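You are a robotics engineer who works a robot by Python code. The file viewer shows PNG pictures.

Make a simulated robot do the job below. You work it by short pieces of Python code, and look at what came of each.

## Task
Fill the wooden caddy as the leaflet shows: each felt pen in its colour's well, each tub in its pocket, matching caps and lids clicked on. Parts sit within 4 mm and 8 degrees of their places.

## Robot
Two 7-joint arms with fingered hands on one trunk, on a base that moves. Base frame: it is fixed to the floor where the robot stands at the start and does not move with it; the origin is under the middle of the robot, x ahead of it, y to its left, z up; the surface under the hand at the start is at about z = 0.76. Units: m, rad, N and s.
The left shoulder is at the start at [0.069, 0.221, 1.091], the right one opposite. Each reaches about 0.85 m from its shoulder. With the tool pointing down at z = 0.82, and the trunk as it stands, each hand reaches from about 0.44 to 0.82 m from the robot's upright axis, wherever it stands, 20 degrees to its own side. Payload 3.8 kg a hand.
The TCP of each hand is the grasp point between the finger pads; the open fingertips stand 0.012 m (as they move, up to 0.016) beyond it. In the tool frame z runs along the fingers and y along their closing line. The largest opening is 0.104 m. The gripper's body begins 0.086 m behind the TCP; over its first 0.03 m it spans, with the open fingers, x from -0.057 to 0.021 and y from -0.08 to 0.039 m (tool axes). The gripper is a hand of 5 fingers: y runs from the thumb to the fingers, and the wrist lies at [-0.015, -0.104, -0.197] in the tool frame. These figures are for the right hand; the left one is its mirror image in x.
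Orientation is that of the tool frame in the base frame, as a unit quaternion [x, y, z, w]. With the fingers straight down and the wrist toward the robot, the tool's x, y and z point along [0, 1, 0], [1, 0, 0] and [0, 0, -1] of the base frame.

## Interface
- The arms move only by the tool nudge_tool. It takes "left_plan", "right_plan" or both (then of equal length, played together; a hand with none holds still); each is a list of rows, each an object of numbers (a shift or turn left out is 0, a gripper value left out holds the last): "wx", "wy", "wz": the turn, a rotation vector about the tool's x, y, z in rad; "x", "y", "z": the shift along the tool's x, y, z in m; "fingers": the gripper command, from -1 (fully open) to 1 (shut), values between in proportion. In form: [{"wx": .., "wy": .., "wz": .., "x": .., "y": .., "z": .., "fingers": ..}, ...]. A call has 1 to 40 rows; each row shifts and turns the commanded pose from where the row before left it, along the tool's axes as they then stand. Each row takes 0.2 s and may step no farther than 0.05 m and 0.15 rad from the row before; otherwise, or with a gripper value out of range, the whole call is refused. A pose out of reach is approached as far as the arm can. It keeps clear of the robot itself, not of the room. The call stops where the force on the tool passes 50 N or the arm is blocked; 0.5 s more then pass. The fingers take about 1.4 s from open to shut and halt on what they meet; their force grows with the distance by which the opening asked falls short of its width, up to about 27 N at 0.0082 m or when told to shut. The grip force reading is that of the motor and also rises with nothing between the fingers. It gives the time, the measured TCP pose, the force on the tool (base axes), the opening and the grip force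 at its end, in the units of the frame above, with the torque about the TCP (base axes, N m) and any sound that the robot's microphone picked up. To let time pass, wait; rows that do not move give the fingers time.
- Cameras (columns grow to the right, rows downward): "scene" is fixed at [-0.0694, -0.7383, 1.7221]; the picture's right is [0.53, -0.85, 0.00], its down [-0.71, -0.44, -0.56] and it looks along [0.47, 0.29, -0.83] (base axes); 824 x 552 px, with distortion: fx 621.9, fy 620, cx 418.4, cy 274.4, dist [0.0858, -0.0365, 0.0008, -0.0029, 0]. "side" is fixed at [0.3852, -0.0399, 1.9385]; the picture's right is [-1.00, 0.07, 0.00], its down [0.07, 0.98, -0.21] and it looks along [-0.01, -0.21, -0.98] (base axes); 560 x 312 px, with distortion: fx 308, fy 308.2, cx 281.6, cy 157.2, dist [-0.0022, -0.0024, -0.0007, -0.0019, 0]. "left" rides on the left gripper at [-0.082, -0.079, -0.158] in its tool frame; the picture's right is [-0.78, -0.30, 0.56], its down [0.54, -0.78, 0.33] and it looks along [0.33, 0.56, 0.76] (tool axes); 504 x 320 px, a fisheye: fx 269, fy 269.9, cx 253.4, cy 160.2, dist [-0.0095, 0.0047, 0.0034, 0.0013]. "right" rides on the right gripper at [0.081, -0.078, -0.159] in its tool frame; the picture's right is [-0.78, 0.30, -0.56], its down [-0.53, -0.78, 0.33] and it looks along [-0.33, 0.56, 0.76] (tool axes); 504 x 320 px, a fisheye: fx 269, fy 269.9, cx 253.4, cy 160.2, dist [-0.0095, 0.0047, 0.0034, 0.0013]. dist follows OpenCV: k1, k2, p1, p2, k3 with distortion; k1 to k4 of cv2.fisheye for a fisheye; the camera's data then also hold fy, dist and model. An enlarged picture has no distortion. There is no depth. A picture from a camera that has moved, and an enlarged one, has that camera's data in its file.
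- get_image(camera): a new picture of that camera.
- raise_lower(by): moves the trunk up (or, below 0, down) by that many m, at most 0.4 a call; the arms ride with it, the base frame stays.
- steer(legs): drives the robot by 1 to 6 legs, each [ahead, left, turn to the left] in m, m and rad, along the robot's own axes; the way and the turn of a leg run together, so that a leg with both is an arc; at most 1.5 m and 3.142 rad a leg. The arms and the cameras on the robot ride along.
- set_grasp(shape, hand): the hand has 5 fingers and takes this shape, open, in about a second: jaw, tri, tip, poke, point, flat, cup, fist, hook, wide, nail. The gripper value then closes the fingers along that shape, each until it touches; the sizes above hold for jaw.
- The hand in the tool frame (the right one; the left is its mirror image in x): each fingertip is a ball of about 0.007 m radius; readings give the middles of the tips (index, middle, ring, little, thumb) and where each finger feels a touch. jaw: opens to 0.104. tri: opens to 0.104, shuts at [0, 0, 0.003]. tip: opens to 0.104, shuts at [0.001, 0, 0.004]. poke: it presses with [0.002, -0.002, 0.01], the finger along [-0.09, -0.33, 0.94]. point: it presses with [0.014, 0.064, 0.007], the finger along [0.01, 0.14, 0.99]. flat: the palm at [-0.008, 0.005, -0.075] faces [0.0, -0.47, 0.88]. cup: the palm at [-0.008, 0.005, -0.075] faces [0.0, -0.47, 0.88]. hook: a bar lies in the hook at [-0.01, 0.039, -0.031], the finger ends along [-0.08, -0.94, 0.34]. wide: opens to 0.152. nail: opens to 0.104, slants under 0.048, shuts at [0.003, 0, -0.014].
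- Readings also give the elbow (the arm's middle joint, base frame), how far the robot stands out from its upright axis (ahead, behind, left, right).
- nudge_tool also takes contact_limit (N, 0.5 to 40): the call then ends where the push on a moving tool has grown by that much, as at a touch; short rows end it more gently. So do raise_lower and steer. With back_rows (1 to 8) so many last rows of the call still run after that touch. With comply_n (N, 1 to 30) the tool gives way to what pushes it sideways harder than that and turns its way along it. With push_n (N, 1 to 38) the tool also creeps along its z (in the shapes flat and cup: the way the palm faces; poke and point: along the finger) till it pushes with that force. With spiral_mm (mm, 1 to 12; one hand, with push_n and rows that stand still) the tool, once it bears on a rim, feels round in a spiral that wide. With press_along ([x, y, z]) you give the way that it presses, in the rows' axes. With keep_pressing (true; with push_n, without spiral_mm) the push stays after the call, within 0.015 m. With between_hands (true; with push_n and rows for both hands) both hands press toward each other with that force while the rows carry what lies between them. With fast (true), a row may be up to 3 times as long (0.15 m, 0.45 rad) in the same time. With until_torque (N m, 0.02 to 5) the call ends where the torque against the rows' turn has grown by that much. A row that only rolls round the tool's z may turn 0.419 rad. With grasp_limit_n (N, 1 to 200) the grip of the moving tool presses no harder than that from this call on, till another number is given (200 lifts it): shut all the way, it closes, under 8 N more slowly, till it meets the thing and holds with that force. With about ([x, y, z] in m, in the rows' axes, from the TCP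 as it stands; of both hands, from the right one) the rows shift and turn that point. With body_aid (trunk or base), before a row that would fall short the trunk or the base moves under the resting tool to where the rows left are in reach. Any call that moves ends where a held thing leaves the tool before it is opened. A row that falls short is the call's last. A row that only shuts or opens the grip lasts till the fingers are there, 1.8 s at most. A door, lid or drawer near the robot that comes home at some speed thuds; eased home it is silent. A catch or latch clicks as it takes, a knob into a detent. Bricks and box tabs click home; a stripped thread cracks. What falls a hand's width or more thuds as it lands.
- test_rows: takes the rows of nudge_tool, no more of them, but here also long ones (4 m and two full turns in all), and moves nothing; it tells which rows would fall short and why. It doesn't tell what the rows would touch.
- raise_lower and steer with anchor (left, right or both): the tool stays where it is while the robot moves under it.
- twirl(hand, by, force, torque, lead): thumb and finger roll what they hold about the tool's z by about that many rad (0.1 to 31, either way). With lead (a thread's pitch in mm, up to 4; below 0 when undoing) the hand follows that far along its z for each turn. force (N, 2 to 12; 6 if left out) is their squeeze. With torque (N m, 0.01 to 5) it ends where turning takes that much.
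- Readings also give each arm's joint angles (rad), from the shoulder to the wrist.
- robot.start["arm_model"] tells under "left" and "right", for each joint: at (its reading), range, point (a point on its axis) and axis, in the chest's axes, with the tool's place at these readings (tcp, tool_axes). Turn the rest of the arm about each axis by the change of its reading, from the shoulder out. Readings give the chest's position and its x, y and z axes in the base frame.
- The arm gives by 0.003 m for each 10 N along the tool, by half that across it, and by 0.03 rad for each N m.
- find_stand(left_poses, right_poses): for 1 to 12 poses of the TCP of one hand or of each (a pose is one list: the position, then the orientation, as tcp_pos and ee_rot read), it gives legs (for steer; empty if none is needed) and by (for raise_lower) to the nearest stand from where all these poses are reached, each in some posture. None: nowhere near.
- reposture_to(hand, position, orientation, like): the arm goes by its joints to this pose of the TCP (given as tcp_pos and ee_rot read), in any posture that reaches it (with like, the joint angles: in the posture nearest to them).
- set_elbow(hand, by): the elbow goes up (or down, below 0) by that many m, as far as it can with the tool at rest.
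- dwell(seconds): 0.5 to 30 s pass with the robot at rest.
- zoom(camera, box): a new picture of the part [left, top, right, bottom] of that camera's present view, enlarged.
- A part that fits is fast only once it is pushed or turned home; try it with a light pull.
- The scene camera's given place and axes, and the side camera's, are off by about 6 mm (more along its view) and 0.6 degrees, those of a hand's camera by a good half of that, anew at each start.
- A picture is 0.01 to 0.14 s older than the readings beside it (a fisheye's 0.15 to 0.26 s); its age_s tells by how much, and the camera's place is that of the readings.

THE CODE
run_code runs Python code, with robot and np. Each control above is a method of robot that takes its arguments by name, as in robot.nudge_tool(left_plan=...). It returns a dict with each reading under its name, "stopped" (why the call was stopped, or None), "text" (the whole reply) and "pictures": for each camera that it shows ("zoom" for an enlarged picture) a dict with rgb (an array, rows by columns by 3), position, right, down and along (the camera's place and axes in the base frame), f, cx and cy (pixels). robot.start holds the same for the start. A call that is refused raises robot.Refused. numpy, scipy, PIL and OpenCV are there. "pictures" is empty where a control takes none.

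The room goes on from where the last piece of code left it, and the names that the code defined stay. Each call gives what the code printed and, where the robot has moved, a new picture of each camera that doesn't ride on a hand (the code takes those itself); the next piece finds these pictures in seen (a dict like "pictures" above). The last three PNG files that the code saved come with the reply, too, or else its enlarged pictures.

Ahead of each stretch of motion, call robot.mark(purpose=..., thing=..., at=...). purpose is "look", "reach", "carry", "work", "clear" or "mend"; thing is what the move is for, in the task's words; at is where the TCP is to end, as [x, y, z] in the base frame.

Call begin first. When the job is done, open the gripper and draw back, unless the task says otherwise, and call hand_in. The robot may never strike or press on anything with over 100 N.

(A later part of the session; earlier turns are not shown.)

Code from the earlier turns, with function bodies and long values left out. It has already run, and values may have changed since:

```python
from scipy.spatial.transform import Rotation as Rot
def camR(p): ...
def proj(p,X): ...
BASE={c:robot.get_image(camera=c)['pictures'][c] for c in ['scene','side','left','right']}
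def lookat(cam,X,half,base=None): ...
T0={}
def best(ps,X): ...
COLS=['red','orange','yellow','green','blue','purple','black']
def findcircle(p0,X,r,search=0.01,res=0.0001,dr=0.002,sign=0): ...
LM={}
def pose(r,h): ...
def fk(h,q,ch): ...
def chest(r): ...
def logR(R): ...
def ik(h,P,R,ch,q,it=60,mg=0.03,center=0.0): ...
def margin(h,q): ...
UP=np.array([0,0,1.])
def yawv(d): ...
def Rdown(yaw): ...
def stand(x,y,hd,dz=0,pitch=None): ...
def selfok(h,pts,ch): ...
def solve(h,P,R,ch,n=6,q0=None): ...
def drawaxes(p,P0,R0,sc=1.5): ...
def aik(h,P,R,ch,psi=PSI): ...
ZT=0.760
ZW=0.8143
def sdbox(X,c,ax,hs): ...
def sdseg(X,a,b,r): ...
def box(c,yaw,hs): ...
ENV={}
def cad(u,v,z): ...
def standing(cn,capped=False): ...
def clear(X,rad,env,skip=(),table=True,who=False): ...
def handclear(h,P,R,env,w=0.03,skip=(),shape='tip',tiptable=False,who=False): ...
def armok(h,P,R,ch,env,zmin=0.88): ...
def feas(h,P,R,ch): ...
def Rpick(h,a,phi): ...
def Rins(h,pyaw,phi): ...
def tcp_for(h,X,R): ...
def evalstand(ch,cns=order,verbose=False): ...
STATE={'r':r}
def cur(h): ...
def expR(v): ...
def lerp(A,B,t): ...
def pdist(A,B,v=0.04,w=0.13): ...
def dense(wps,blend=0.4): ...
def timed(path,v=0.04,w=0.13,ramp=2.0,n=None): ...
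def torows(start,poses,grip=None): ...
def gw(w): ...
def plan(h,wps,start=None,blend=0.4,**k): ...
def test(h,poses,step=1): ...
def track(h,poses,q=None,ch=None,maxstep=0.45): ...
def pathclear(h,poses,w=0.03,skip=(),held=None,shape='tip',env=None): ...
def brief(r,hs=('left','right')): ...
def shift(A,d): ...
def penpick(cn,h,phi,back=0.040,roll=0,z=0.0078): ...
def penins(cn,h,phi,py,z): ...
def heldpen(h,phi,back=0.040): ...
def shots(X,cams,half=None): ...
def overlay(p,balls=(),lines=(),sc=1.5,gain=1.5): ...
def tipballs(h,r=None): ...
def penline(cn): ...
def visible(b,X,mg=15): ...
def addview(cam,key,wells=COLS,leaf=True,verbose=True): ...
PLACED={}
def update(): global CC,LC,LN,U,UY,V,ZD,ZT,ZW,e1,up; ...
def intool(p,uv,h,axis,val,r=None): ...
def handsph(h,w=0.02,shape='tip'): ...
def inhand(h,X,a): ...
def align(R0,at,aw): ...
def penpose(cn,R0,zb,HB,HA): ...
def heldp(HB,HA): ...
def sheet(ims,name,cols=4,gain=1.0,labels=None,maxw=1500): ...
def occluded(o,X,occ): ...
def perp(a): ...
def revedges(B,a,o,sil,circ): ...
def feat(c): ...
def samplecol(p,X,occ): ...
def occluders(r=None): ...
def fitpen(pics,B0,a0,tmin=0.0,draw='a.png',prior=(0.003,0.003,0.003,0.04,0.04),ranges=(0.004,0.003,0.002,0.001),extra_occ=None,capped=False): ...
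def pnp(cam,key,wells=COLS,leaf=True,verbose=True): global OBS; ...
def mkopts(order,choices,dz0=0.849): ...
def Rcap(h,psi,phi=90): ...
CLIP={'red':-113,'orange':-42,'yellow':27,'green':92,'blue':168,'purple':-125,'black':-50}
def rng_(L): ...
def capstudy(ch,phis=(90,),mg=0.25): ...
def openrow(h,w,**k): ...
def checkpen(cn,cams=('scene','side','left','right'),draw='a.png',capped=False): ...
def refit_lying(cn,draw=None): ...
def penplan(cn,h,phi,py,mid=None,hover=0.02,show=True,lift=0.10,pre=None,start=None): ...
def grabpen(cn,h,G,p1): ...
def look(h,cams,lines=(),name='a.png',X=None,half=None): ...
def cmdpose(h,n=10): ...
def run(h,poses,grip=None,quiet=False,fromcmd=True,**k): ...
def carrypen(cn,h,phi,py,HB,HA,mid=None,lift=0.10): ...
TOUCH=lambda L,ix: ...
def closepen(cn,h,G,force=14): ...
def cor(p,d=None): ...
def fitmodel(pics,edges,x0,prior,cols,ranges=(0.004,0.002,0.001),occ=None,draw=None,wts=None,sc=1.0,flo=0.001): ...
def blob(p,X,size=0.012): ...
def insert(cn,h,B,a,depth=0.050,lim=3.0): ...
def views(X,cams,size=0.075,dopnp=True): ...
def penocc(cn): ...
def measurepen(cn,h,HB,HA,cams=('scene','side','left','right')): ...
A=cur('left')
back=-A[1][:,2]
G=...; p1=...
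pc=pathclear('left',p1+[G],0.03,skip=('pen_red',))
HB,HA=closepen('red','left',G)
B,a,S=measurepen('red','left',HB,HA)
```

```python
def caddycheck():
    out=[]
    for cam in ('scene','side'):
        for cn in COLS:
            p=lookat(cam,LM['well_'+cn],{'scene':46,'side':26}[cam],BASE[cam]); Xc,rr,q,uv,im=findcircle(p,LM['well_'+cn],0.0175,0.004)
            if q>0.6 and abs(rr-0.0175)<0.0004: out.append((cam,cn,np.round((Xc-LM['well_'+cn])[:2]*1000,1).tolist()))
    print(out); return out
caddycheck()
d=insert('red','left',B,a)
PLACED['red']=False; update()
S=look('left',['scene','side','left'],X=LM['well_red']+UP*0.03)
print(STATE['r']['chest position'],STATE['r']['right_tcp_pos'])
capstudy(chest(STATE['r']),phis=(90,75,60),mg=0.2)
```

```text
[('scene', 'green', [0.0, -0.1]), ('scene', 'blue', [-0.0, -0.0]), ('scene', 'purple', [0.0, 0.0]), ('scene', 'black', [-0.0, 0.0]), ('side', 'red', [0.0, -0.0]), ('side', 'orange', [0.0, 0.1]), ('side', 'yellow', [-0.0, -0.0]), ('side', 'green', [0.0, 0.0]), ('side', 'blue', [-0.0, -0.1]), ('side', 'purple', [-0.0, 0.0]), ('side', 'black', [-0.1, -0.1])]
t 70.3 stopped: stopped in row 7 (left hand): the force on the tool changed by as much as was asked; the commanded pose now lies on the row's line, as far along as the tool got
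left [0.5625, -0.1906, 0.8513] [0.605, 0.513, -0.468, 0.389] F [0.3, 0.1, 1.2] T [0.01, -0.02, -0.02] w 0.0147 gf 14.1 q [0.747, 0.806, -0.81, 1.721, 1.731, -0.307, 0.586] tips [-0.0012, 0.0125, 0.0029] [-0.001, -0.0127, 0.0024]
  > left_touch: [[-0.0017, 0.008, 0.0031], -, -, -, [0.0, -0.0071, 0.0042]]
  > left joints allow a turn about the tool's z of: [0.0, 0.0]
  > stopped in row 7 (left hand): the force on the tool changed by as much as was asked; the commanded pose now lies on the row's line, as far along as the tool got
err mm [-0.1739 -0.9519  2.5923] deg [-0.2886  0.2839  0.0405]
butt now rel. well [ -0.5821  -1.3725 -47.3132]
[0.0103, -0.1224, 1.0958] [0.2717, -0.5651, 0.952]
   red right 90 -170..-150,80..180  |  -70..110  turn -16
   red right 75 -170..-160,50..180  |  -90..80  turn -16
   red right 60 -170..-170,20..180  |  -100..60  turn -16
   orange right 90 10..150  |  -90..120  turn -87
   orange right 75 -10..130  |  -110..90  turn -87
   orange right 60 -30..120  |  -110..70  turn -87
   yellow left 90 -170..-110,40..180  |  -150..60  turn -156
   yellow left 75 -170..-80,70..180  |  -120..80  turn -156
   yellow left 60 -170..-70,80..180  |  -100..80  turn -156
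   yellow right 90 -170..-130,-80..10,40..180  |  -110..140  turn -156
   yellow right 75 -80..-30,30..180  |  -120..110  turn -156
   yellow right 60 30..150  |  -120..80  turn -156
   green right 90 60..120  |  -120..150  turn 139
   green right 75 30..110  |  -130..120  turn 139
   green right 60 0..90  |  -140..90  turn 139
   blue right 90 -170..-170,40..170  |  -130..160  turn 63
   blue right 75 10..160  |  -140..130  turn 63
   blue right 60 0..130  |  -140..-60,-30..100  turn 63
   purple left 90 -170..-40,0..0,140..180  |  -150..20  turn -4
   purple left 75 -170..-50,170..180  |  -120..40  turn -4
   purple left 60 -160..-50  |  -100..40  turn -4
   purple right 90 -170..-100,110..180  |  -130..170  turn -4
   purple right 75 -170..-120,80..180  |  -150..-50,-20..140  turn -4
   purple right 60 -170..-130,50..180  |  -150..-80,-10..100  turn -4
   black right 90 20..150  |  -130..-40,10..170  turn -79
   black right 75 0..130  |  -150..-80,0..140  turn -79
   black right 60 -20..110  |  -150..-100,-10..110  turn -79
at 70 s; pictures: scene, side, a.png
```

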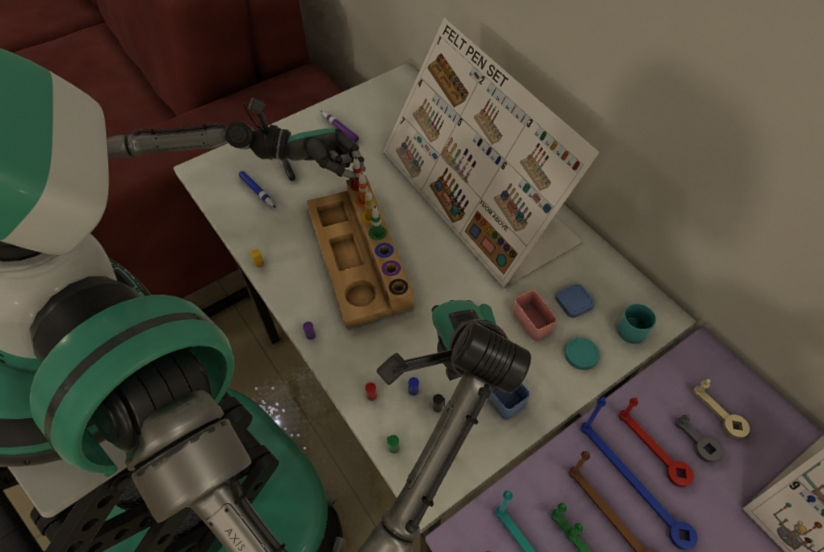

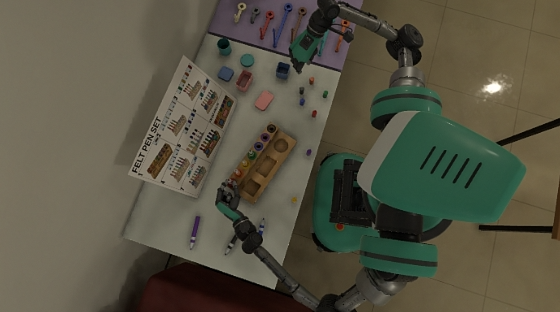

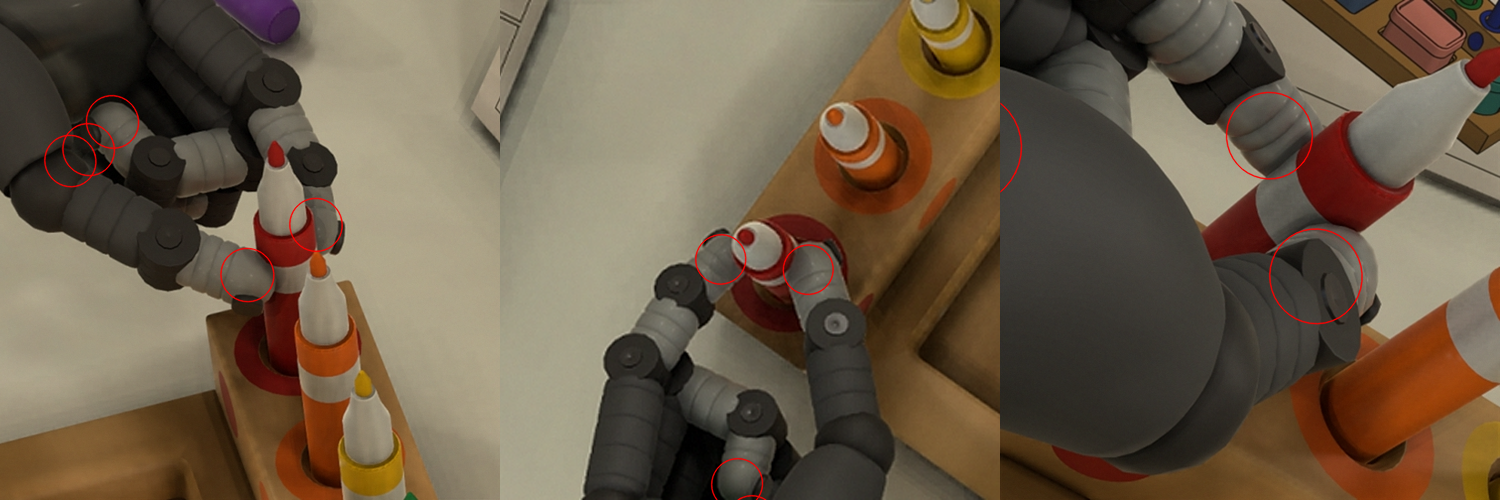

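```python
CAPH=0.0335; GRIPD=0.011
def cappick(cn,h,psi,phi):
    R_=Rcap(h,psi,phi); X=LM['cap_'+cn]-UP*GRIPD; return tcp_for(h,X,R_),R_
def capplace(cn,h,psi,phi,dz=0.0):
    R_=Rcap(h,psi,phi); X=LM['well_'+cn].copy(); X[2]=ZW-0.045+0.0967+CAPH-GRIPD+dz; return tcp_for(h,X,R_),R_
def cappath(cn,h,p1_,turn,phi,start=None,zc=0.955):
    G=start or cappick(cn,h,p1_,phi); E=capplace(cn,h,p1_+turn,phi,0.034); n=max(1,int(abs(turn)//100)+1)
    a=G[0].copy(); a[2]=0.86; b=E[0]+UP*0.025; wps=[(a,G[1])]
    for k in range(1,n+1):
        t=k/(n+1); X=a*(1-t)+b*t; X[2]=a[2]+(zc-a[2])*min(1,t*1.6); wps.append((X,Rcap(h,p1_+turn*t,phi)))
    wps+=[(b,E[1]),E]
    return G,E,timed(dense([G]+wps,0.45))
def capsearch(cn,h,ch,env,top=5):
    out=[]; t0=(-129-CLIP[cn]+180)%360-180
    for phi in (60,75,90,105):
        for turn in (t0,t0-360):
            if abs(turn)>230: continue
            for p1_ in range(-170,190,8):
                if abs((p1_-CLIP[cn])%180-90)>47: continue
                G=cappick(cn,h,p1_,phi); E=capplace(cn,h,p1_+turn,phi)
                m=min(feas(h,*G,ch),feas(h,*E,ch))
                if m<0.12: continue
                c=min(handclear(h,*G,env,0.03,skip=('cap_'+cn,)),handclear(h,*E,env,0.026,skip=('pen_'+cn,)))
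                if c<0.006: continue
                out.append((round(float(m),2),phi,p1_,turn,round(c*1000)))
    out.sort(reverse=True); res=[]
    for m,phi,p1_,turn,c in out[:14]:
        G,E,pp=cappath(cn,h,p1_,turn,phi); Q,El,Wp,mm=armok(h,*G,ch,None); bm=-1
        for br in (0,1):
            k=br*72+mm[br*72:br*72+72].argmax()
            if mm[k]<0.05: continue
            q,ms=track(h,pp,Q[k],ch)
            if q is not None: bm=max(bm,ms.min())
        res.append((round(float(bm),2),m,phi,p1_,turn,c))
    res.sort(reverse=True); return res[:top]
ch=chest(STATE['r']); env=dict(ENV)
for k in COLS[:4]: env['pen_'+k]=standing(k,True)
for cn in COLS[:4]:
    for h in ('right','left'): print(cn,h,capsearch(cn,h,ch,env))
for k in COLS: env['pen_'+k]=standing(k,True)
for k in COLS[:4]: env.pop('cap_'+k)
for cn in COLS[4:]:
    for h in ('right','left'): print(cn,h,capsearch(cn,h,ch,env))
```

```text
red right [(0.3, 0.41, 90, 118, -16, 13), (0.2, 0.23, 90, 126, -16, 17), (0.18, 0.42, 105, 142, -16, 21), (0.16, 0.31, 105, 150, -16, 22), (0.15, 0.39, 90, 110, -16, 10)]
red left [(0.42, 0.45, 60, -50, -16, 18), (0.42, 0.45, 60, -58, -16, 15), (0.42, 0.44, 60, -66, -16, 12), (0.41, 0.43, 60, -42, -16, 21), (0.37, 0.4, 60, -34, -16, 23)]
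orange right [(0.25, 0.49, 75, 78, -87, 11), (0.23, 0.51, 75, 70, -87, 9), (0.21, 0.48, 90, 86, -87, 12), (0.17, 0.54, 75, 62, -87, 7), (0.17, 0.52, 90, 78, -87, 15)]
orange left []
yellow right [(0.49, 0.61, 90, 150, -156, 14), (0.48, 0.57, 90, 158, -156, 11), (0.45, 0.62, 90, 142, -156, 17), (0.45, 0.53, 75, 134, -156, 7), (0.4, 0.65, 90, 134, -156, 18)]
yellow left [(0.36, 0.41, 90, 118, -156, 16), (0.35, 0.41, 90, 102, -156, 17), (0.34, 0.44, 90, 126, -156, 15), (0.32, 0.43, 90, 134, -156, 14), (0.3, 0.53, 90, 158, -156, 12)]
green right [(0.1, 0.23, 75, 142, 139, 14), (0.1, 0.22, 60, 142, 139, 14), (0.07, 0.23, 75, 158, -221, 20), (0.03, 0.23, 90, 150, -221, 16), (0.03, 0.23, 75, 158, 139, 20)]
green left []
blue right [(0.15, 0.23, 105, -146, 63, 7), (0.14, 0.23, 105, -90, 63, 6), (0.14, 0.23, 90, -122, 63, 9), (0.13, 0.25, 90, -146, 63, 11), (0.13, 0.24, 90, -130, 63, 12)]
blue left [(0.14, 0.14, 105, -114, 63, 10), (0.14, 0.14, 105, -122, 63, 12), (0.13, 0.13, 105, -106, 63, 8), (0.12, 0.12, 105, -130, 63, 12)]
purple right [(0.23, 0.3, 105, -74, -4, 9), (0.21, 0.3, 90, 110, -4, 12), (0.19, 0.34, 90, 118, -4, 12), (0.17, 0.29, 105, 134, -4, 22), (0.15, 0.38, 105, 150, -4, 22)]
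purple left [(0.41, 0.45, 75, -82, -4, 7), (0.35, 0.39, 75, -74, -4, 10), (0.34, 0.38, 90, -18, -4, 14), (0.31, 0.37, 90, -26, -4, 15), (0.31, 0.34, 90, -82, -4, 8)]
black right [(0.29, 0.29, 75, 86, -79, 7), (0.27, 0.31, 60, 78, -79, 8), (0.24, 0.39, 60, 86, -79, 7), (0.15, 0.25, 90, 174, -79, 12), (0.13, 0.27, 105, 174, -79, 13)]
black left []
at 70 s; pictures: none, as the robot has not moved
```

```python
def capscore(ch,cns,env,hands=('right','left')):
    res={}
    for cn in cns:
        t0=(-129-CLIP[cn]+180)%360-180; bb=(0,)
        for h in hands:
            if h=='left' and cn not in('yellow','purple','red'): continue
            for phi,p1_,turn,G,E in CAND[cn,h]:
                m=feas(h,*G,ch)
                if m>bb[0]:
                    m=min(m,feas(h,*E,ch),feas(h,G[0]+UP*0.12,G[1],ch))
                    if m>bb[0]: bb=(round(float(m),2),h[0],phi,p1_,turn)
        res[cn]=bb
    return res
CAND={}
for cn in COLS:
    env=dict(ENV)
    for k in (COLS[:4] if cn in COLS[:4] else COLS): env['pen_'+k]=standing(k,True)
    if cn not in COLS[:4]:
        for k in COLS[:4]: env.pop('cap_'+k)
    t0=(-129-CLIP[cn]+180)%360-180
    for h in ('right','left'):
        L=[]
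        for phi in (70,90):
            for p1_ in range(-110,160,10):
                if abs((p1_-CLIP[cn])%180-90)>47: continue
                for turn in (t0,t0-360):
                    if not -100<p1_+turn<125: continue
                    G=cappick(cn,h,p1_,phi); E=capplace(cn,h,p1_+turn,phi)
                    if min(handclear(h,*G,env,0.03,skip=('cap_'+cn,)),handclear(h,*E,env,0.026,skip=('pen_'+cn,)))>0.006: L.append((phi,p1_,turn,G,E))
        CAND[cn,h]=L
for st in [(-0.018,-0.1135,-12,0.1,12),(-0.018,-0.1135,-12,0.15,6),(-0.018,-0.1135,-12,0.22,3),(-0.1,-0.08,-12,0,12),(-0.1,-0.08,-22,0,12),(-0.12,-0.12,-12,0,12),(-0.06,-0.02,-20,0,12),(-0.14,-0.06,-15,0,12)]:
    print(st,capscore(stand(*st),COLS,None))
print(robot.find_stand(right_poses=[list(map(float,np.r_[cappick('green','right',-20,90)[0],Rot.from_matrix(Rcap('right',-20)).as_quat()]))])['text'])
```

```text
(-0.018, -0.1135, -12, 0.1, 12) {'red': (0.38, 'r', 90, 110, -16), 'orange': (0.55, 'r', 90, 60, -87), 'yellow': (0.65, 'r', 90, 140, -156), 'green': (0.2, 'r', 90, 150, -221), 'blue': (0.4, 'r', 90, 60, 63), 'purple': (0.45, 'l', 70, -80, -4), 'black': (0.35, 'r', 70, 80, -79)}
(-0.018, -0.1135, -12, 0.15, 6) {'red': (0.33, 'l', 70, -50, -16), 'orange': (0.6, 'r', 90, 60, -87), 'yellow': (0.64, 'r', 90, 130, -156), 'green': (0.42, 'r', 90, 140, -221), 'blue': (0.52, 'r', 90, 60, 63), 'purple': (0.51, 'l', 70, -80, -4), 'black': (0.49, 'r', 70, 80, -79)}
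(-0.018, -0.1135, -12, 0.22, 3) {'red': (0.44, 'r', 70, 20, -16), 'orange': (0.79, 'r', 90, 90, -87), 'yellow': (0.62, 'r', 90, 110, -156), 'green': (0.49, 'r', 90, 150, -221), 'blue': (0.58, 'r', 90, 50, 63), 'purple': (0.62, 'r', 90, 120, -4), 'black': (0.58, 'r', 90, 30, -79)}
(-0.1, -0.08, -12, 0, 12) {'red': (0.37, 'r', 70, 20, -16), 'orange': (0.59, 'r', 90, 50, -87), 'yellow': (0.67, 'r', 90, 130, -156), 'green': (0.19, 'r', 90, 140, -221), 'blue': (0.54, 'r', 90, 40, 63), 'purple': (0.52, 'r', 90, 100, -4), 'black': (0.55, 'r', 90, 30, -79)}
(-0.1, -0.08, -22, 0, 12) {'red': (0.52, 'l', 70, -50, -16), 'orange': (0.48, 'r', 90, 80, -87), 'yellow': (0.47, 'r', 90, 120, -156), 'green': (0.22, 'r', 90, 140, -221), 'blue': (0.4, 'r', 90, -70, 63), 'purple': (0.56, 'l', 70, -80, -4), 'black': (0.68, 'r', 90, 50, -79)}
(-0.12, -0.12, -12, 0, 12) {'red': (0.43, 'l', 70, -40, -16), 'orange': (0.56, 'r', 90, 70, -87), 'yellow': (0.59, 'r', 90, 120, -156), 'green': (0.18, 'r', 90, 140, -221), 'blue': (0.42, 'r', 90, 40, 63), 'purple': (0.57, 'r', 90, 100, -4), 'black': (0.6, 'r', 90, 40, -79)}
(-0.06, -0.02, -20, 0, 12) {'red': (0.53, 'r', 70, 20, -16), 'orange': (0.6, 'r', 90, 50, -87), 'yellow': (0.67, 'r', 90, 120, -156), 'green': (0.22, 'r', 90, 140, -221), 'blue': (0.47, 'r', 90, 40, 63), 'purple': (0.56, 'r', 90, 100, -4), 'black': (0.57, 'r', 90, 30, -79)}
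(-0.14, -0.06, -15, 0, 12) {'red': (0.47, 'r', 70, 10, -16), 'orange': (0.53, 'r', 90, 70, -87), 'yellow': (0.6, 'r', 90, 120, -156), 'green': (0.19, 'r', 90, 140, -221), 'blue': (0.43, 'r', 90, -60, 63), 'purple': (0.44, 'l', 90, -60, -4), 'black': (0.75, 'r', 90, 50, -79)}
legs: []
by: 0.1
at 70 s; pictures: scene, side
```

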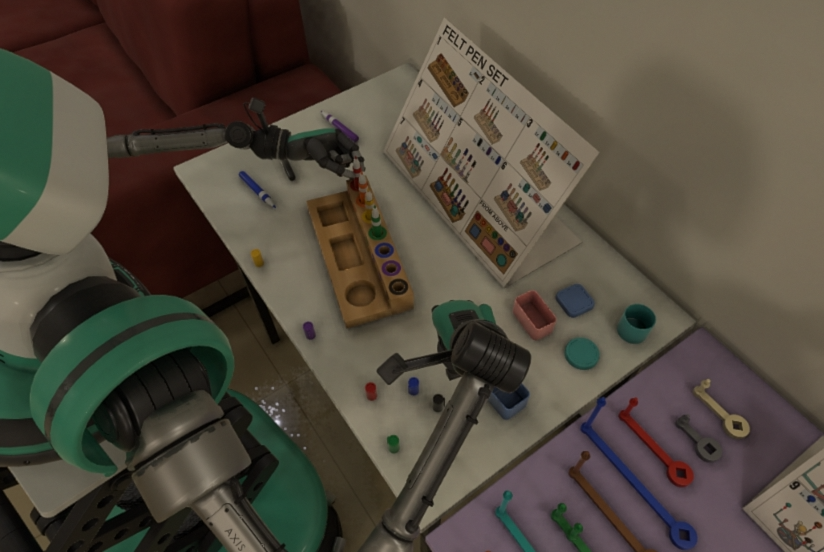

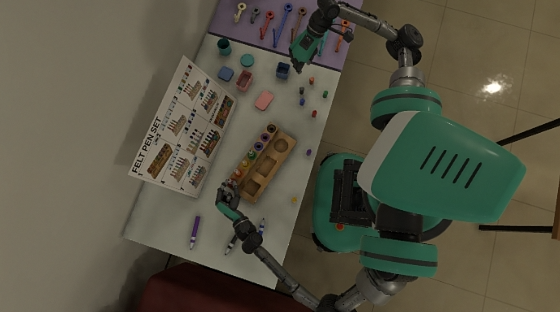

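```python
def camfor(h,P,R_):
    b=dict(BASE[h]); P0_,R0_=pose(robot.start,h); Rc=R_@R0_.T@camR(b); b['position']=P+R_@R0_.T@(b['position']-P0_); b['right'],b['down'],b['along']=Rc.T; b['cam']=h; return b
def seen_from(h,P,R_,X,w=0.03):
    b=camfor(h,P,R_); s=handsph(h,w); occ=np.c_[P+s[:,:3]@R_.T,s[:,3]]; return [(np.round(proj(b,x)).astype(int).tolist() if not occluded(b['position'],x[None],occ)[0] else 'occ') for x in X]
tops=np.array([LM['well_'+c]+UP*0.08 for c in COLS])
for py,phi in [(-100,30),(-115,40),(-130,50),(-150,60)]:
    print(py,phi,seen_from('left',np.array([0.57,0.08,0.88+0.18]),Rins('left',py,phi),tops))
h='left'; A=cur(h); back=-A[1][:,2]
PK=(np.array([0.57,0.08,0.88]),Rins('left',-115,40))
pp=plan(h,[shift(A,back*0.07+UP*0.01),PK]); print(test(h,pp),pathclear(h,pp,0.028))
```

```text
-100 30 [[343, 224], [360, 230], [375, 236], [390, 241], [402, 246], [414, 250], [425, 254]]
-115 40 [[344, 178], [362, 179], [378, 181], [393, 182], [407, 183], [419, 184], [430, 185]]
-130 50 [[334, 138], [352, 134], [368, 130], [383, 127], [397, 124], [409, 121], [420, 119]]
-150 60 [[301, 105], [316, 95], [330, 86], [343, 77], [355, 69], [366, 63], [375, 56]]
every row is in reach [(6, 'pen_red'), (27, 'pen_red'), (61, 'pen_red'), (78, 'pen_black'), (77, 'pen_black'), (79, 'pen_black'), (90, 'pen_black'), (96, 'pen_black'), (97, 'pen_black')]
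at 70 s; pictures: scene, side
```

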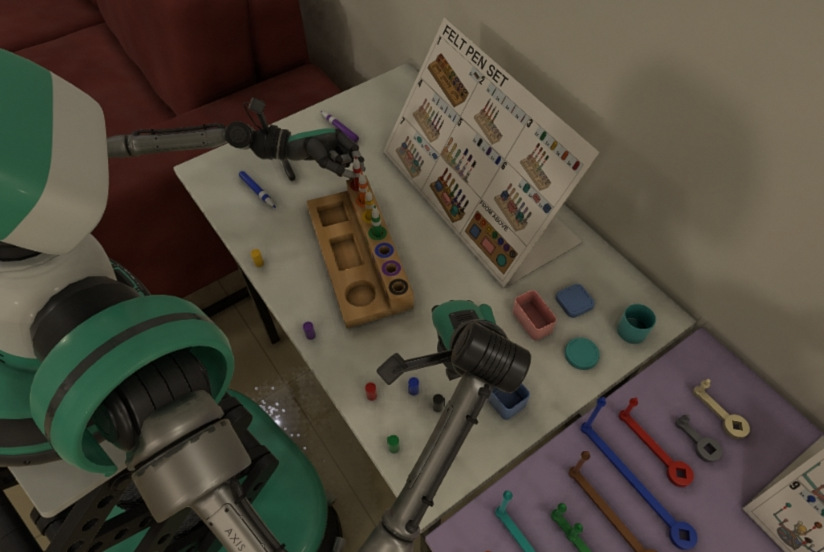

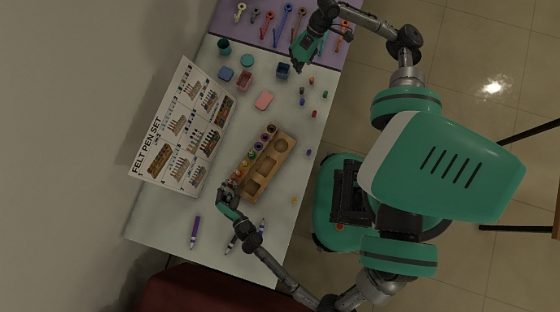

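```python
robot.mark(purpose='clear',thing='red felt pen',at=list(map(float,PK[0])))
r=openrow('left',0.030)
r=run('left',pp)
robot.mark(purpose='reach',thing='orange cap',at=list(map(float,cappick('orange','right',60,90)[0])))
r=robot.raise_lower(by=0.18); STATE['r']=r; brief(r); print(r['chest position'],r['chest axes'],r['trunk travel left (down, up)'],r['right_elbow'])
NIB={}
def checkpen(cn,cams=('scene','side','left'),draw='a.png',capped=False):
    w=LM['well_'+cn]; S=views(w+UP*0.04,cams,0.06)
    B,a=fitpen(S,w-UP*0.0455,UP.copy(),tmin=0.049,draw=draw,prior=(0.002,0.002,0.002,0.01,0.01),extra_occ=penocc(cn),capped=capped,ranges=(0.003,0.002,0.001))
    print(cn,'butt rel well',(B-w)*1000,'nib rel well',(B+a*0.1245-w)*1000,'tilt',np.degrees(np.arccos(a[2]))); NIB[cn]=B+a*0.1245; return B,a
for cn,n in zip(COLS[:4],['a.png','b.png',None,'c.png']): checkpen(cn,draw=n)
print(capscore(chest(r),COLS,None))
```

```text
t 74.0 stopped: None
left [0.5691, 0.0811, 0.8813] [0.765, 0.487, -0.355, 0.226] F [0.4, 0.2, 0.0] T [0.0, -0.03, 0.0] w 0.0326 gf 0.0 q [0.621, 1.199, -0.36, 1.51, 2.138, -1.08, -0.073] tips [-0.0003, 0.0222, 0.0033] [0.0002, -0.0225, 0.0037]
  > left joints allow a turn about the tool's z of: [1.222, -2.443]
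err mm [-0.9  1.1  1.3] deg [ 0.192  -0.0902 -0.038 ]
t 76.8 stopped: None
left [0.5698, 0.0802, 1.0589] [0.764, 0.486, -0.358, 0.227] F [0.2, 0.0, 0.4] T [0.05, 0.0, -0.01] w 0.0326 gf 0.1 q [0.6, 0.812, -0.168, 1.237, 1.726, -1.344, -0.056] tips [-0.0003, 0.0222, 0.0033] [0.0002, -0.0225, 0.0037]
right [0.2722, -0.5646, 1.1299] [0.399, 0.917, -0.001, -0.001] F [0.4, -0.6, 0.6] T [0.02, 0.02, -0.02] w 0.0307 gf 0.1 q [0.093, 1.066, 0.438, 1.927, 1.649, -1.689, -0.651] tips [-0.0007, 0.0213, 0.0042] [0.0009, -0.0232, 0.0033]
[-0.0404, -0.1106, 1.2811] [[0.9783, -0.2049, -0.0311], [0.205, 0.9788, 0.0], [0.0304, -0.0064, 0.9995]] [-0.352, 0.105] [-0.0673, -0.6015, 1.15]
left 27 true-read at TCP mm [-0.7172  1.3824 -1.2475] rot deg [-0.1036 -0.0359  0.0694] rms 0.1537249212074722
pen fit n {'scene': 27, 'side': 50, 'left': 67} inl 0.86 float {'left': [0.1, 0.2, -0.0]} butt [ 0.5592 -0.1925  0.7698] axis [ 0.0116 -0.0327  0.9994]
red butt rel well [ -1.7747   3.0415 -45.6072] nib rel well [-0.3346 -1.026  78.818 ] tilt 1.98617774622539
left 27 true-read at TCP mm [-0.722   1.3867 -1.2448] rot deg [-0.1036 -0.0362  0.0697] rms 0.15331238007834658
pen fit n {'scene': 44, 'side': 56, 'left': 67} inl 0.85 float {'left': [0.0, 0.4, -0.1]} butt [ 0.534  -0.2255  0.77  ] axis [ 0.009  -0.0212  0.9997]
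orange butt rel well [ -0.6628   2.7538 -45.4764] nib rel well [ 0.4571  0.1165 78.9906] tilt 1.318705371178123
left 27 true-read at TCP mm [-0.7216  1.3867 -1.2516] rot deg [-0.104  -0.037   0.0694] rms 0.15413847247495904
pen fit n {'scene': 46, 'side': 58, 'left': 66} inl 0.82 float {'left': [0.2, 0.3, -0.1]} butt [ 0.5071 -0.2582  0.77  ] axis [ 0.006  -0.024   0.9997]
yellow butt rel well [ -1.2644   2.7127 -45.4106] nib rel well [-0.5117 -0.2735 79.0513] tilt 1.4174288624817348
left 27 true-read at TCP mm [-0.7234  1.3822 -1.2489] rot deg [-0.1037 -0.0366  0.0699] rms 0.15656930332238445
pen fit n {'scene': 58, 'side': 52, 'left': 64} inl 0.83 float {'left': [0.2, 0.1, 0.0]} butt [ 0.481  -0.2923  0.7693] axis [ 0.0052 -0.0145  0.9999]
green butt rel well [ -1.0201   1.4471 -46.2025] nib rel well [-0.3688 -0.361  78.2827] tilt 0.8845013754042925
{'red': (0.43, 'r', 70, 20, -16), 'orange': (0.72, 'r', 90, 80, -87), 'yellow': (0.61, 'r', 90, 110, -156), 'green': (0.46, 'r', 90, 140, -221), 'blue': (0.55, 'r', 90, 40, 63), 'purple': (0.6, 'r', 90, 110, -4), 'black': (0.61, 'r', 90, 30, -79)}
at 77 s; pictures: scene, side, a.png, b.png, c.png
```

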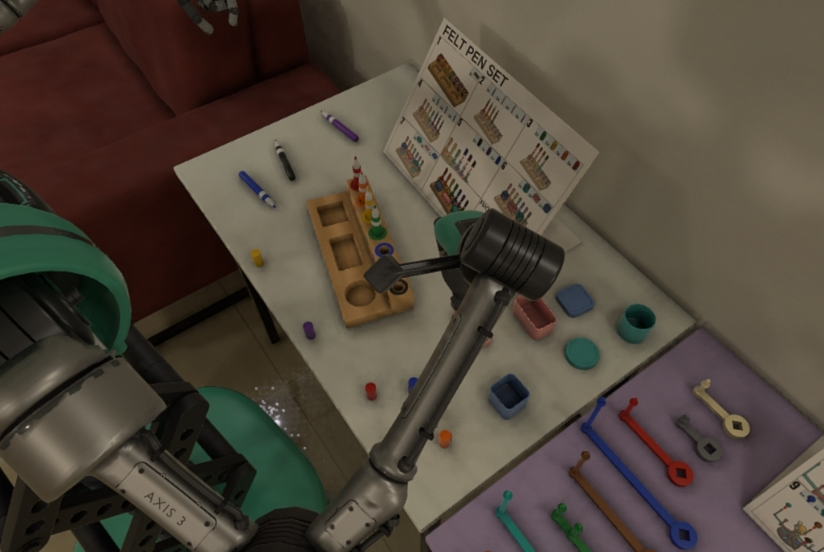

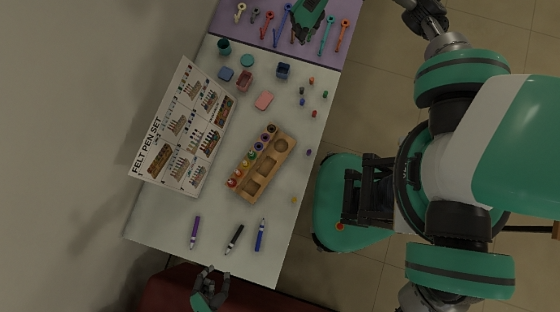

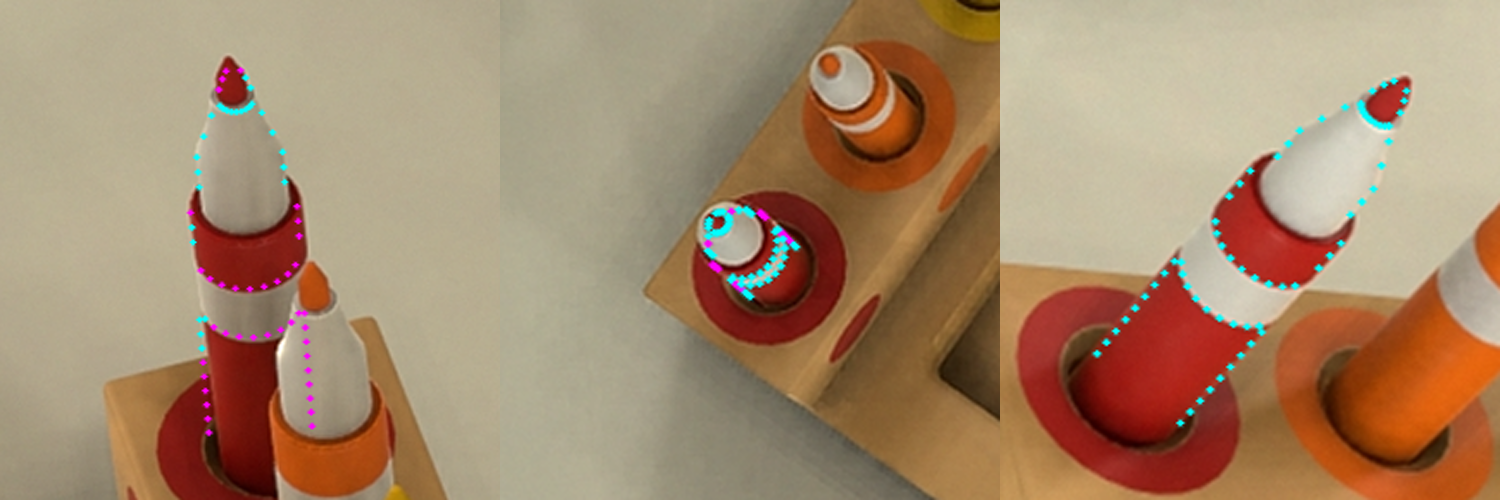

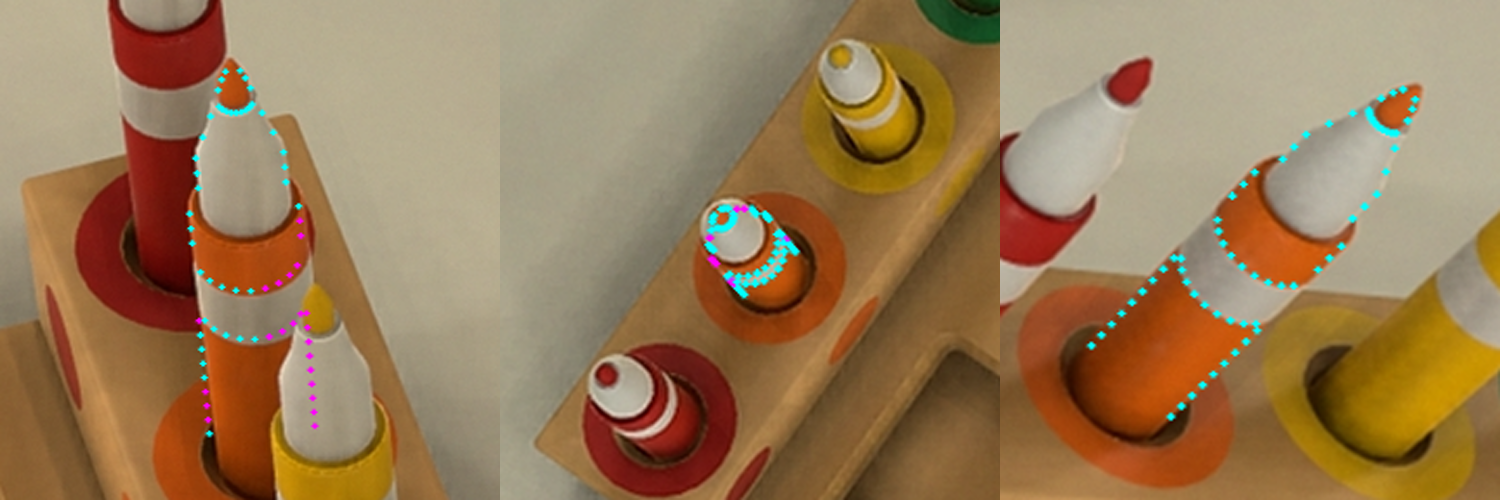

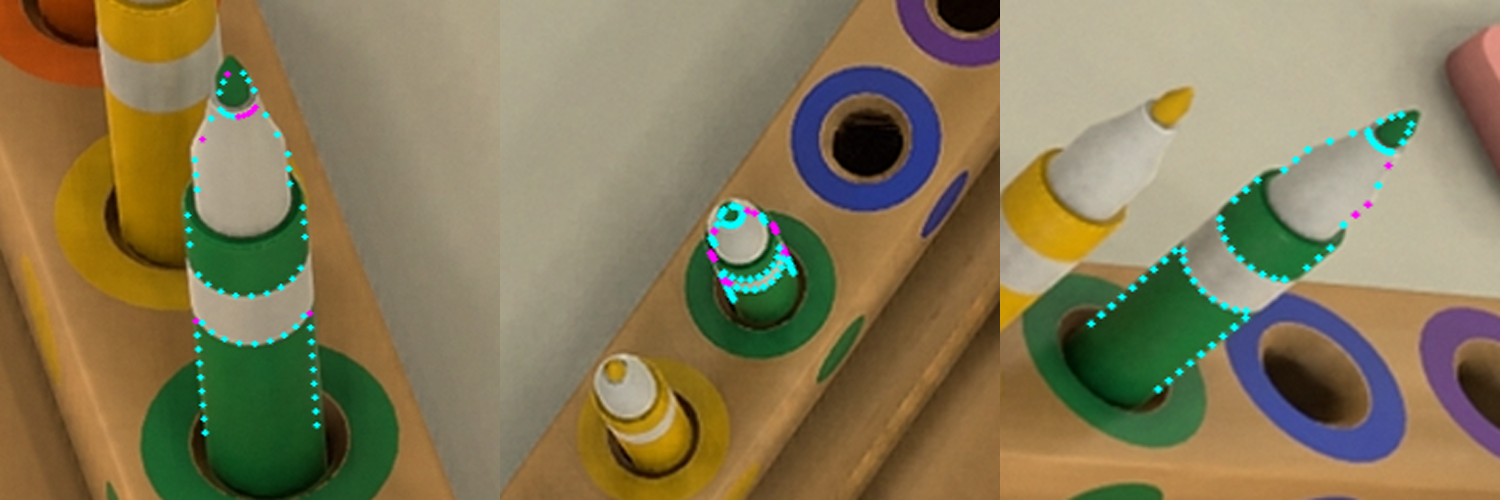

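```python
GRIPD=0.013; CAPH=LM['cap_red'][2]-ZT; print(CAPH)
for cn in COLS: ENV['cap_'+cn]=('s',LM['cap_'+cn]-UP*0.008,LM['cap_'+cn]-UP*0.03,0.011)
def fitcap(pics,B0,a0,draw='a.png',prior=(0.003,0.003,0.003,0.05,0.05),ranges=(0.004,0.003,0.002,0.001),extra_occ=None):
    u,v=perp(a0)
    def un(x): a=a0+u*x[3]+v*x[4]; a/=np.linalg.norm(a); return B0+a0*0.02+x[:3]-a*0.02,a
    sil=[(t,0.0088,'c') for t in np.arange(0.002,CAPH-0.002,0.002)]
    circ=[(0.0,0.0088,-1,'c','near'),(CAPH-0.0005,0.0086,1,'c','far')]
    def edges(x,o): return revedges(*un(x),o,sil,circ)
    occ=occluders()
    if extra_occ is not None: occ=np.r_[occ,extra_occ]
    cols={}
    for c,p in pics.items():
        o=cor(p)['position']; w=o-B0; w-=a0*(w@a0); w/=np.linalg.norm(w); n=np.cross(a0,w)
        cols[c]={'c':samplecol(p,[B0+a0*t+0.0088*(w*np.cos(th)+n*np.sin(th)) for t in np.arange(0.006,0.03,0.003) for th in(-0.5,0,0.5)]+[B0+a0*CAPH+n*0.003*k for k in(-1,0,1)],occ)}
    x,info=fitmodel(pics,edges,np.zeros(5),prior,cols,ranges,occ,draw); B,a=un(x); print('cap fit',info,'rim',B,'axis',a); return B,a
def heldcap(HB,HA): return np.array([[*(HB+HA*t),0.0095] for t in (0.007,0.016,0.026)])
def capplan(cn,h,p1_,turn,phi,pre=None):
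    G,E,p2=cappath(cn,h,p1_,turn,phi); p1=plan(h,(pre or [])+[shift(G,UP*0.075),G],blend=0.35)
    allp=p1+p2+[shift(E,-UP*0.036)]
    print(len(p1),len(p2),test(h,allp)); q,m=track(h,allp); print(np.round(m,2) if q is not None else ('no continuous path at',m,len(allp)))
    HB,HA=G[1].T@(LM['cap_'+cn]-UP*CAPH-G[0]),G[1].T@UP
    pc=pathclear(h,p1,0.032,skip=('cap_'+cn,)); print('reach',pc[:4],min(pc[3:])); print('carry',pathclear(h,p2[1:],0.018,skip=('cap_'+cn,),held=heldcap(HB,HA)))
    print('end',pathclear(h,allp[-1:],0.028,skip=('pen_'+cn,)))
    return G,E,p1,p2
G,E,p1,p2=capplan('orange','right',70,-87,90)
S={c:lookat(c,LM['cap_yellow']-UP*0.015,{'side':26,'scene':46}[c],BASE[c]) for c in ('scene','side')}
B,a=fitcap(S,LM['cap_yellow']-UP*CAPH,UP.copy()); print((B-LM['cap_yellow'])*1000)
```

```text
0.03357000186290349
11 17 every row is in reach
[0.33 0.34 0.35 0.35 0.36 0.36 0.37 0.38 0.43 0.47 0.49 0.47 0.43 0.37 0.38 0.42 0.44 0.47 0.48 0.5  0.51 0.54 0.51 0.46 0.39 0.31 0.27 0.27 0.28]
reach [(312, 'cap_black'), (283, 'cap_black'), (245, 'cap_black'), (207, 'cap_black')] (22, 'cap_black')
carry [(36, 'held:table'), (49, 'held:cap_black'), (53, 'held:cap_black'), (67, 'held:cap_blue'), (80, 'held:cap_blue'), (103, 'held:cap_blue'), (93, 'held:bar'), (87, 'held:bar'), (93, 'held:bar'), (71, 'pen_green'), (44, 'held:pen_green'), (23, 'held:pen_green'), (26, 'held:pen_yellow'), (29, 'held:pen_orange'), (11, 'held:pen_orange'), (2, 'held:pen_orange')]
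end [(21, 'pen_red')]
cap fit n {'scene': 48, 'side': 43} inl 0.93 float {} rim [ 0.3363 -0.1209  0.7616] axis [0.0226 0.0379 0.999 ]
[ -0.8947  -1.3486 -32.4985]
at 77 s; pictures: scene, side, a.png
```

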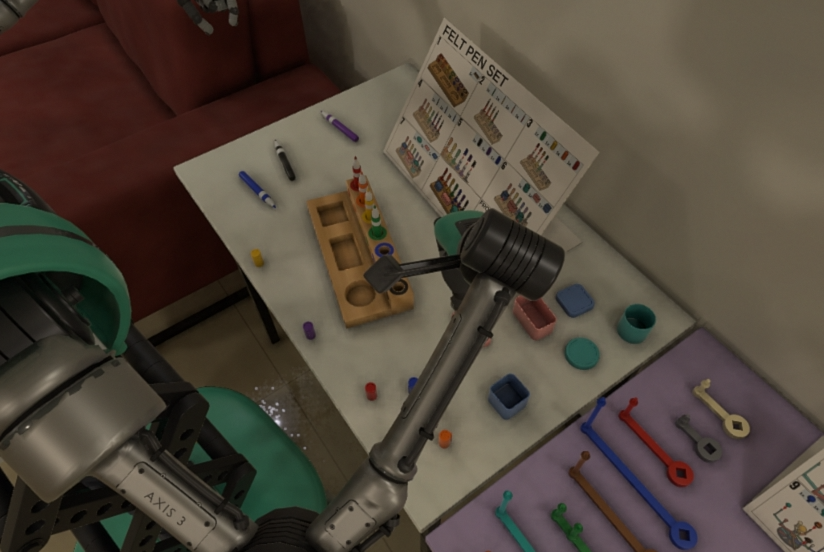

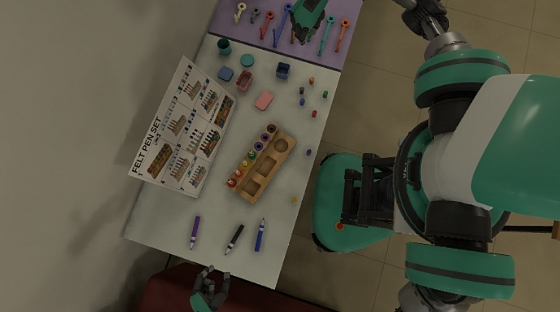

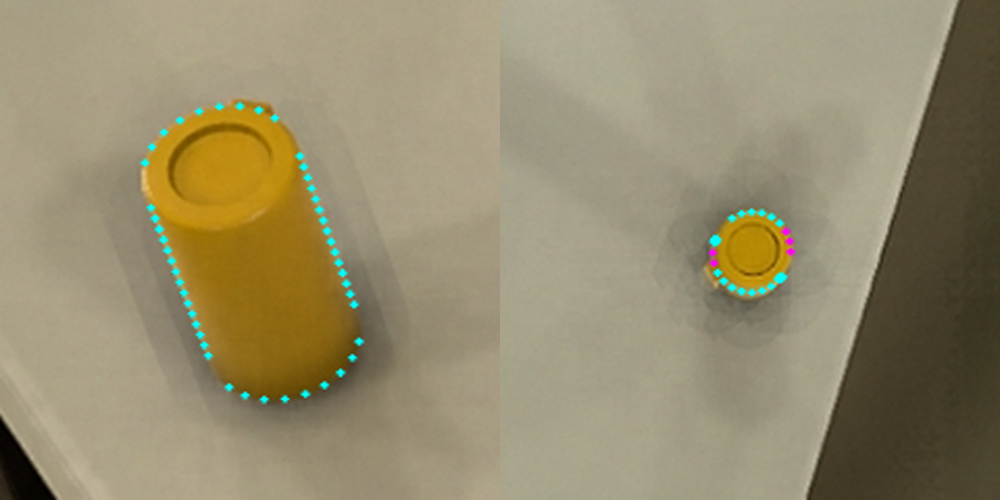

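```python
for cn in ('yellow','purple'):
    S={c:lookat(c,LM['cap_'+cn]-UP*0.015,{'side':26,'scene':46}[c],BASE[c]) for c in ('scene','side')}
    S['o']=best(T0['right'],LM['cap_'+cn]) if cn=='purple' else best(T0['left'],LM['cap_'+cn])
    B0=LM['cap_'+cn]-UP*CAPH
    def edges(x,o):
        r0,r1,H=0.0088+x[3],0.0088+x[4],CAPH+x[5]
        return revedges(B0+np.r_[x[:2],x[2]],UP,o,[(t,r0+(r1-r0)*t/H,'c') for t in np.arange(0.002,0.031,0.002)],[(0,r0,-1,'c','near'),(H-0.0005,r1-0.0002,1,'c','far'),(H,0.0058,0,None,'all')])
    x,info=fitmodel(S,edges,np.zeros(6),[.001,.001,.001,.001,.001,.001],None,(0.001,0.0008),draw='a.png' if cn=='yellow' else 'b.png'); print(x*1000,info)
```

```text
[-0.3007 -0.2544 -0.1554  0.0217  0.0259  1.128 ] n {'scene': 67, 'side': 72, 'o': 71} inl 0.98 float {'o': [-0.1, 0.1, 0.8]}
[-0.2961 -0.1937 -0.93   -0.2111 -0.1471  2.3273] n {'scene': 72, 'side': 64, 'o': 70} inl 0.94 float {'o': [0.2, 0.2, 0.9]}
at 77 s; pictures: a.png, b.png
```

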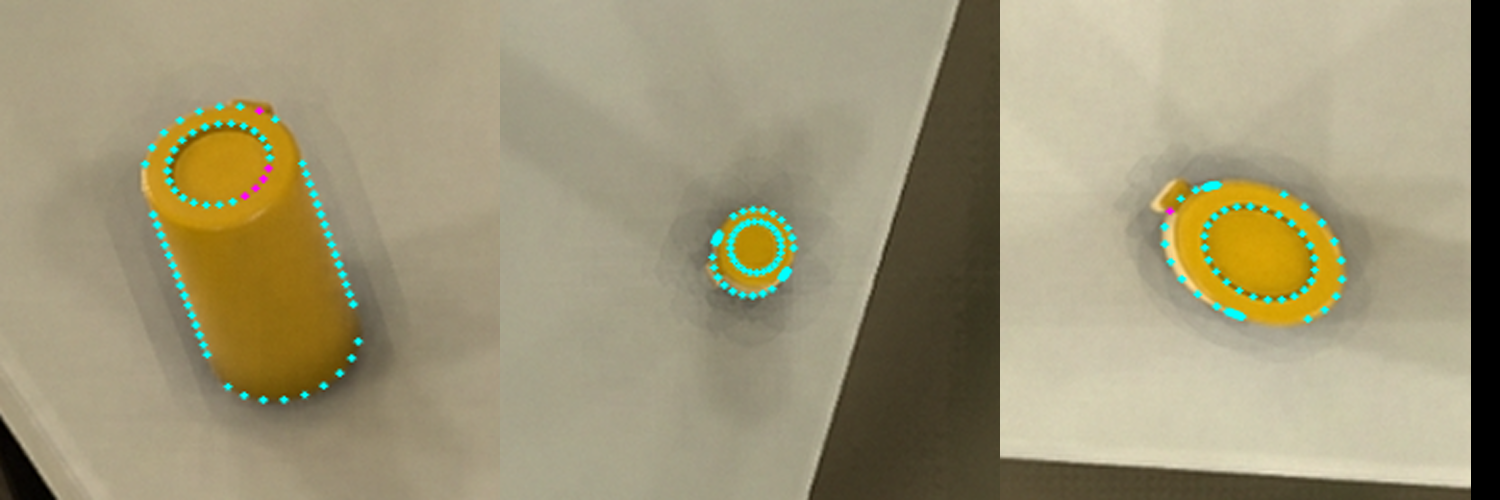

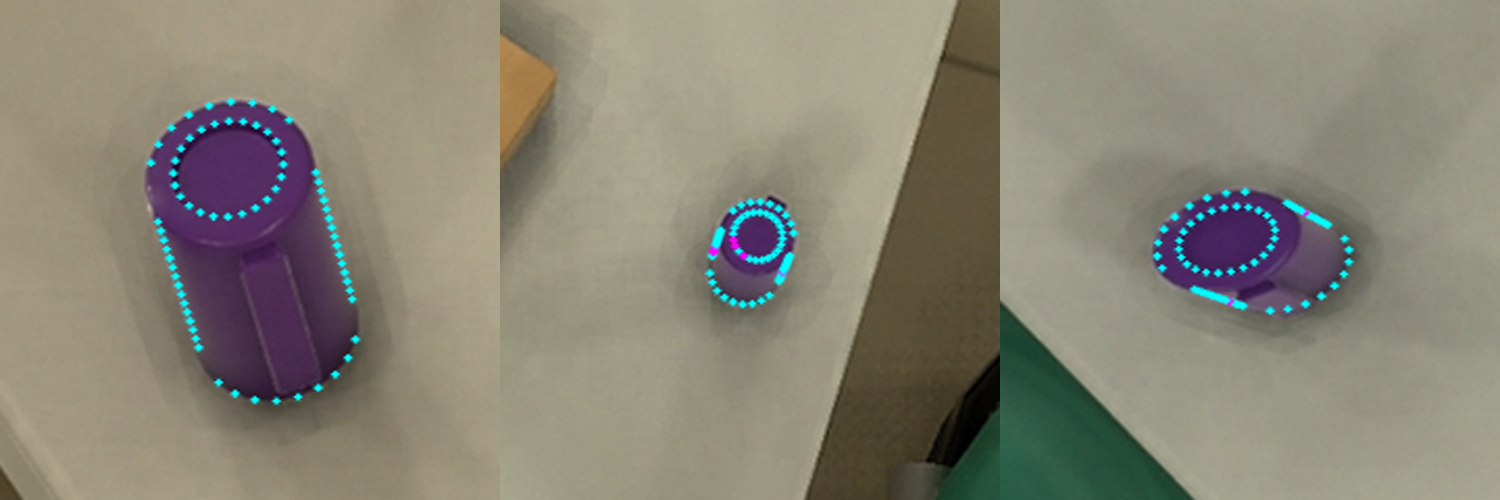

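```python
CAPH=0.035; GRIPD=0.014
for cn in COLS: LM['cap_'+cn]=np.r_[LM['cap_'+cn][:2]-0.0002,ZT+CAPH]
def fitcap(pics,B0,a0,draw='a.png',prior=(0.003,0.003,0.003,0.04,0.04),ranges=(0.004,0.003,0.002,0.001),extra_occ=None,clipdir=None):
    u,v=perp(a0)
    def un(x): a=a0+u*x[3]+v*x[4]; a/=np.linalg.norm(a); return B0+a0*0.02+x[:3]-a*0.02,a
    sil=[(t,0.00875,'c') for t in np.arange(0.002,CAPH-0.002,0.002)]
    circ=[(0.0,0.00875,-1,'c','near'),(CAPH-0.0005,0.0085,1,'c','far')]
    def edges(x,o): return revedges(*un(x),o,sil,circ)
    occ=occluders()
    if extra_occ is not None: occ=np.r_[occ,extra_occ]
    cols={}
    for c,p in pics.items():
        o=cor(p)['position']; w=o-B0; w-=a0*(w@a0); w/=np.linalg.norm(w); n=np.cross(a0,w)
        cols[c]={'c':samplecol(p,[B0+a0*t+0.0088*(w*np.cos(th)+n*np.sin(th)) for t in np.arange(0.006,0.03,0.003) for th in(-0.5,0,0.5)]+[B0+a0*CAPH+n*0.003*k for k in(-1,0,1)],occ)}
    x,info=fitmodel(pics,edges,np.zeros(5),prior,cols,ranges,occ,draw); B,a=un(x); print('cap fit',info,'rim',B,'axis',a); return B,a
def reachcap(cn,h,G,p1):
    robot.mark(purpose='reach',thing=cn+' cap',at=list(map(float,G[0])))
    r=run(h,p1,grip=gw(0.032))
    B0=LM['cap_'+cn]-UP*CAPH; S=views(B0+UP*0.02,[h],0.04,dopnp=False)
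    global fitmodel
    B,a=fitcap(S,B0,UP.copy(),prior=(0.003,0.003,0.0005,0.003,0.003)); P,R_=cur(h)
    return S
G,E,p1,p2=capplan('orange','right',70,-87,90)
robot.mark(purpose='reach',thing='orange cap',at=list(map(float,G[0])))
r=run('right',p1,grip=gw(0.032))
def capline(cn):
    X=LM['cap_'+cn]; th=np.linspace(0,6.3,30); c=np.c_[np.cos(th),np.sin(th),0*th]*0.00875; return [X+c,X+c-UP*CAPH]
S=look('right',['scene','side','right'],capline('orange'))
```

```text
11 17 every row is in reach
[0.33 0.34 0.35 0.35 0.36 0.36 0.37 0.38 0.43 0.47 0.48 0.47 0.43 0.37 0.38 0.42 0.44 0.47 0.48 0.5  0.51 0.54 0.51 0.46 0.39 0.31 0.27 0.27 0.28]
reach [(312, 'cap_black'), (283, 'cap_black'), (245, 'cap_black'), (207, 'cap_black')] (23, 'cap_black')
carry [(36, 'held:table'), (49, 'held:cap_black'), (53, 'held:cap_black'), (67, 'held:cap_blue'), (79, 'held:cap_blue'), (103, 'held:cap_blue'), (92, 'held:bar'), (87, 'held:bar'), (92, 'held:bar'), (71, 'pen_green'), (44, 'held:pen_green'), (23, 'held:pen_green'), (26, 'held:pen_yellow'), (29, 'held:pen_orange'), (11, 'held:pen_orange'), (2, 'held:pen_orange')]
end [(22, 'pen_red')]
t 79.9 stopped: None
right [0.2256, -0.5951, 0.7841] [0.174, 0.985, 0.0, 0.001] F [0.1, 1.1, 0.2] T [-0.01, 0.0, -0.02] w 0.0324 gf 0.0 q [-0.023, 0.745, 0.096, 1.29, 1.408, -1.487, -1.782] tips [-0.0001, 0.0228, 0.0047] [0.0005, -0.0238, 0.0026]
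  > right joints allow a turn about the tool's z of: [2.094, -1.745]
err mm [-0.2955 -1.2932 -0.3489] deg [-0.0199 -0.1128 -0.0359]
at 80 s; pictures: scene, side, a.png
```

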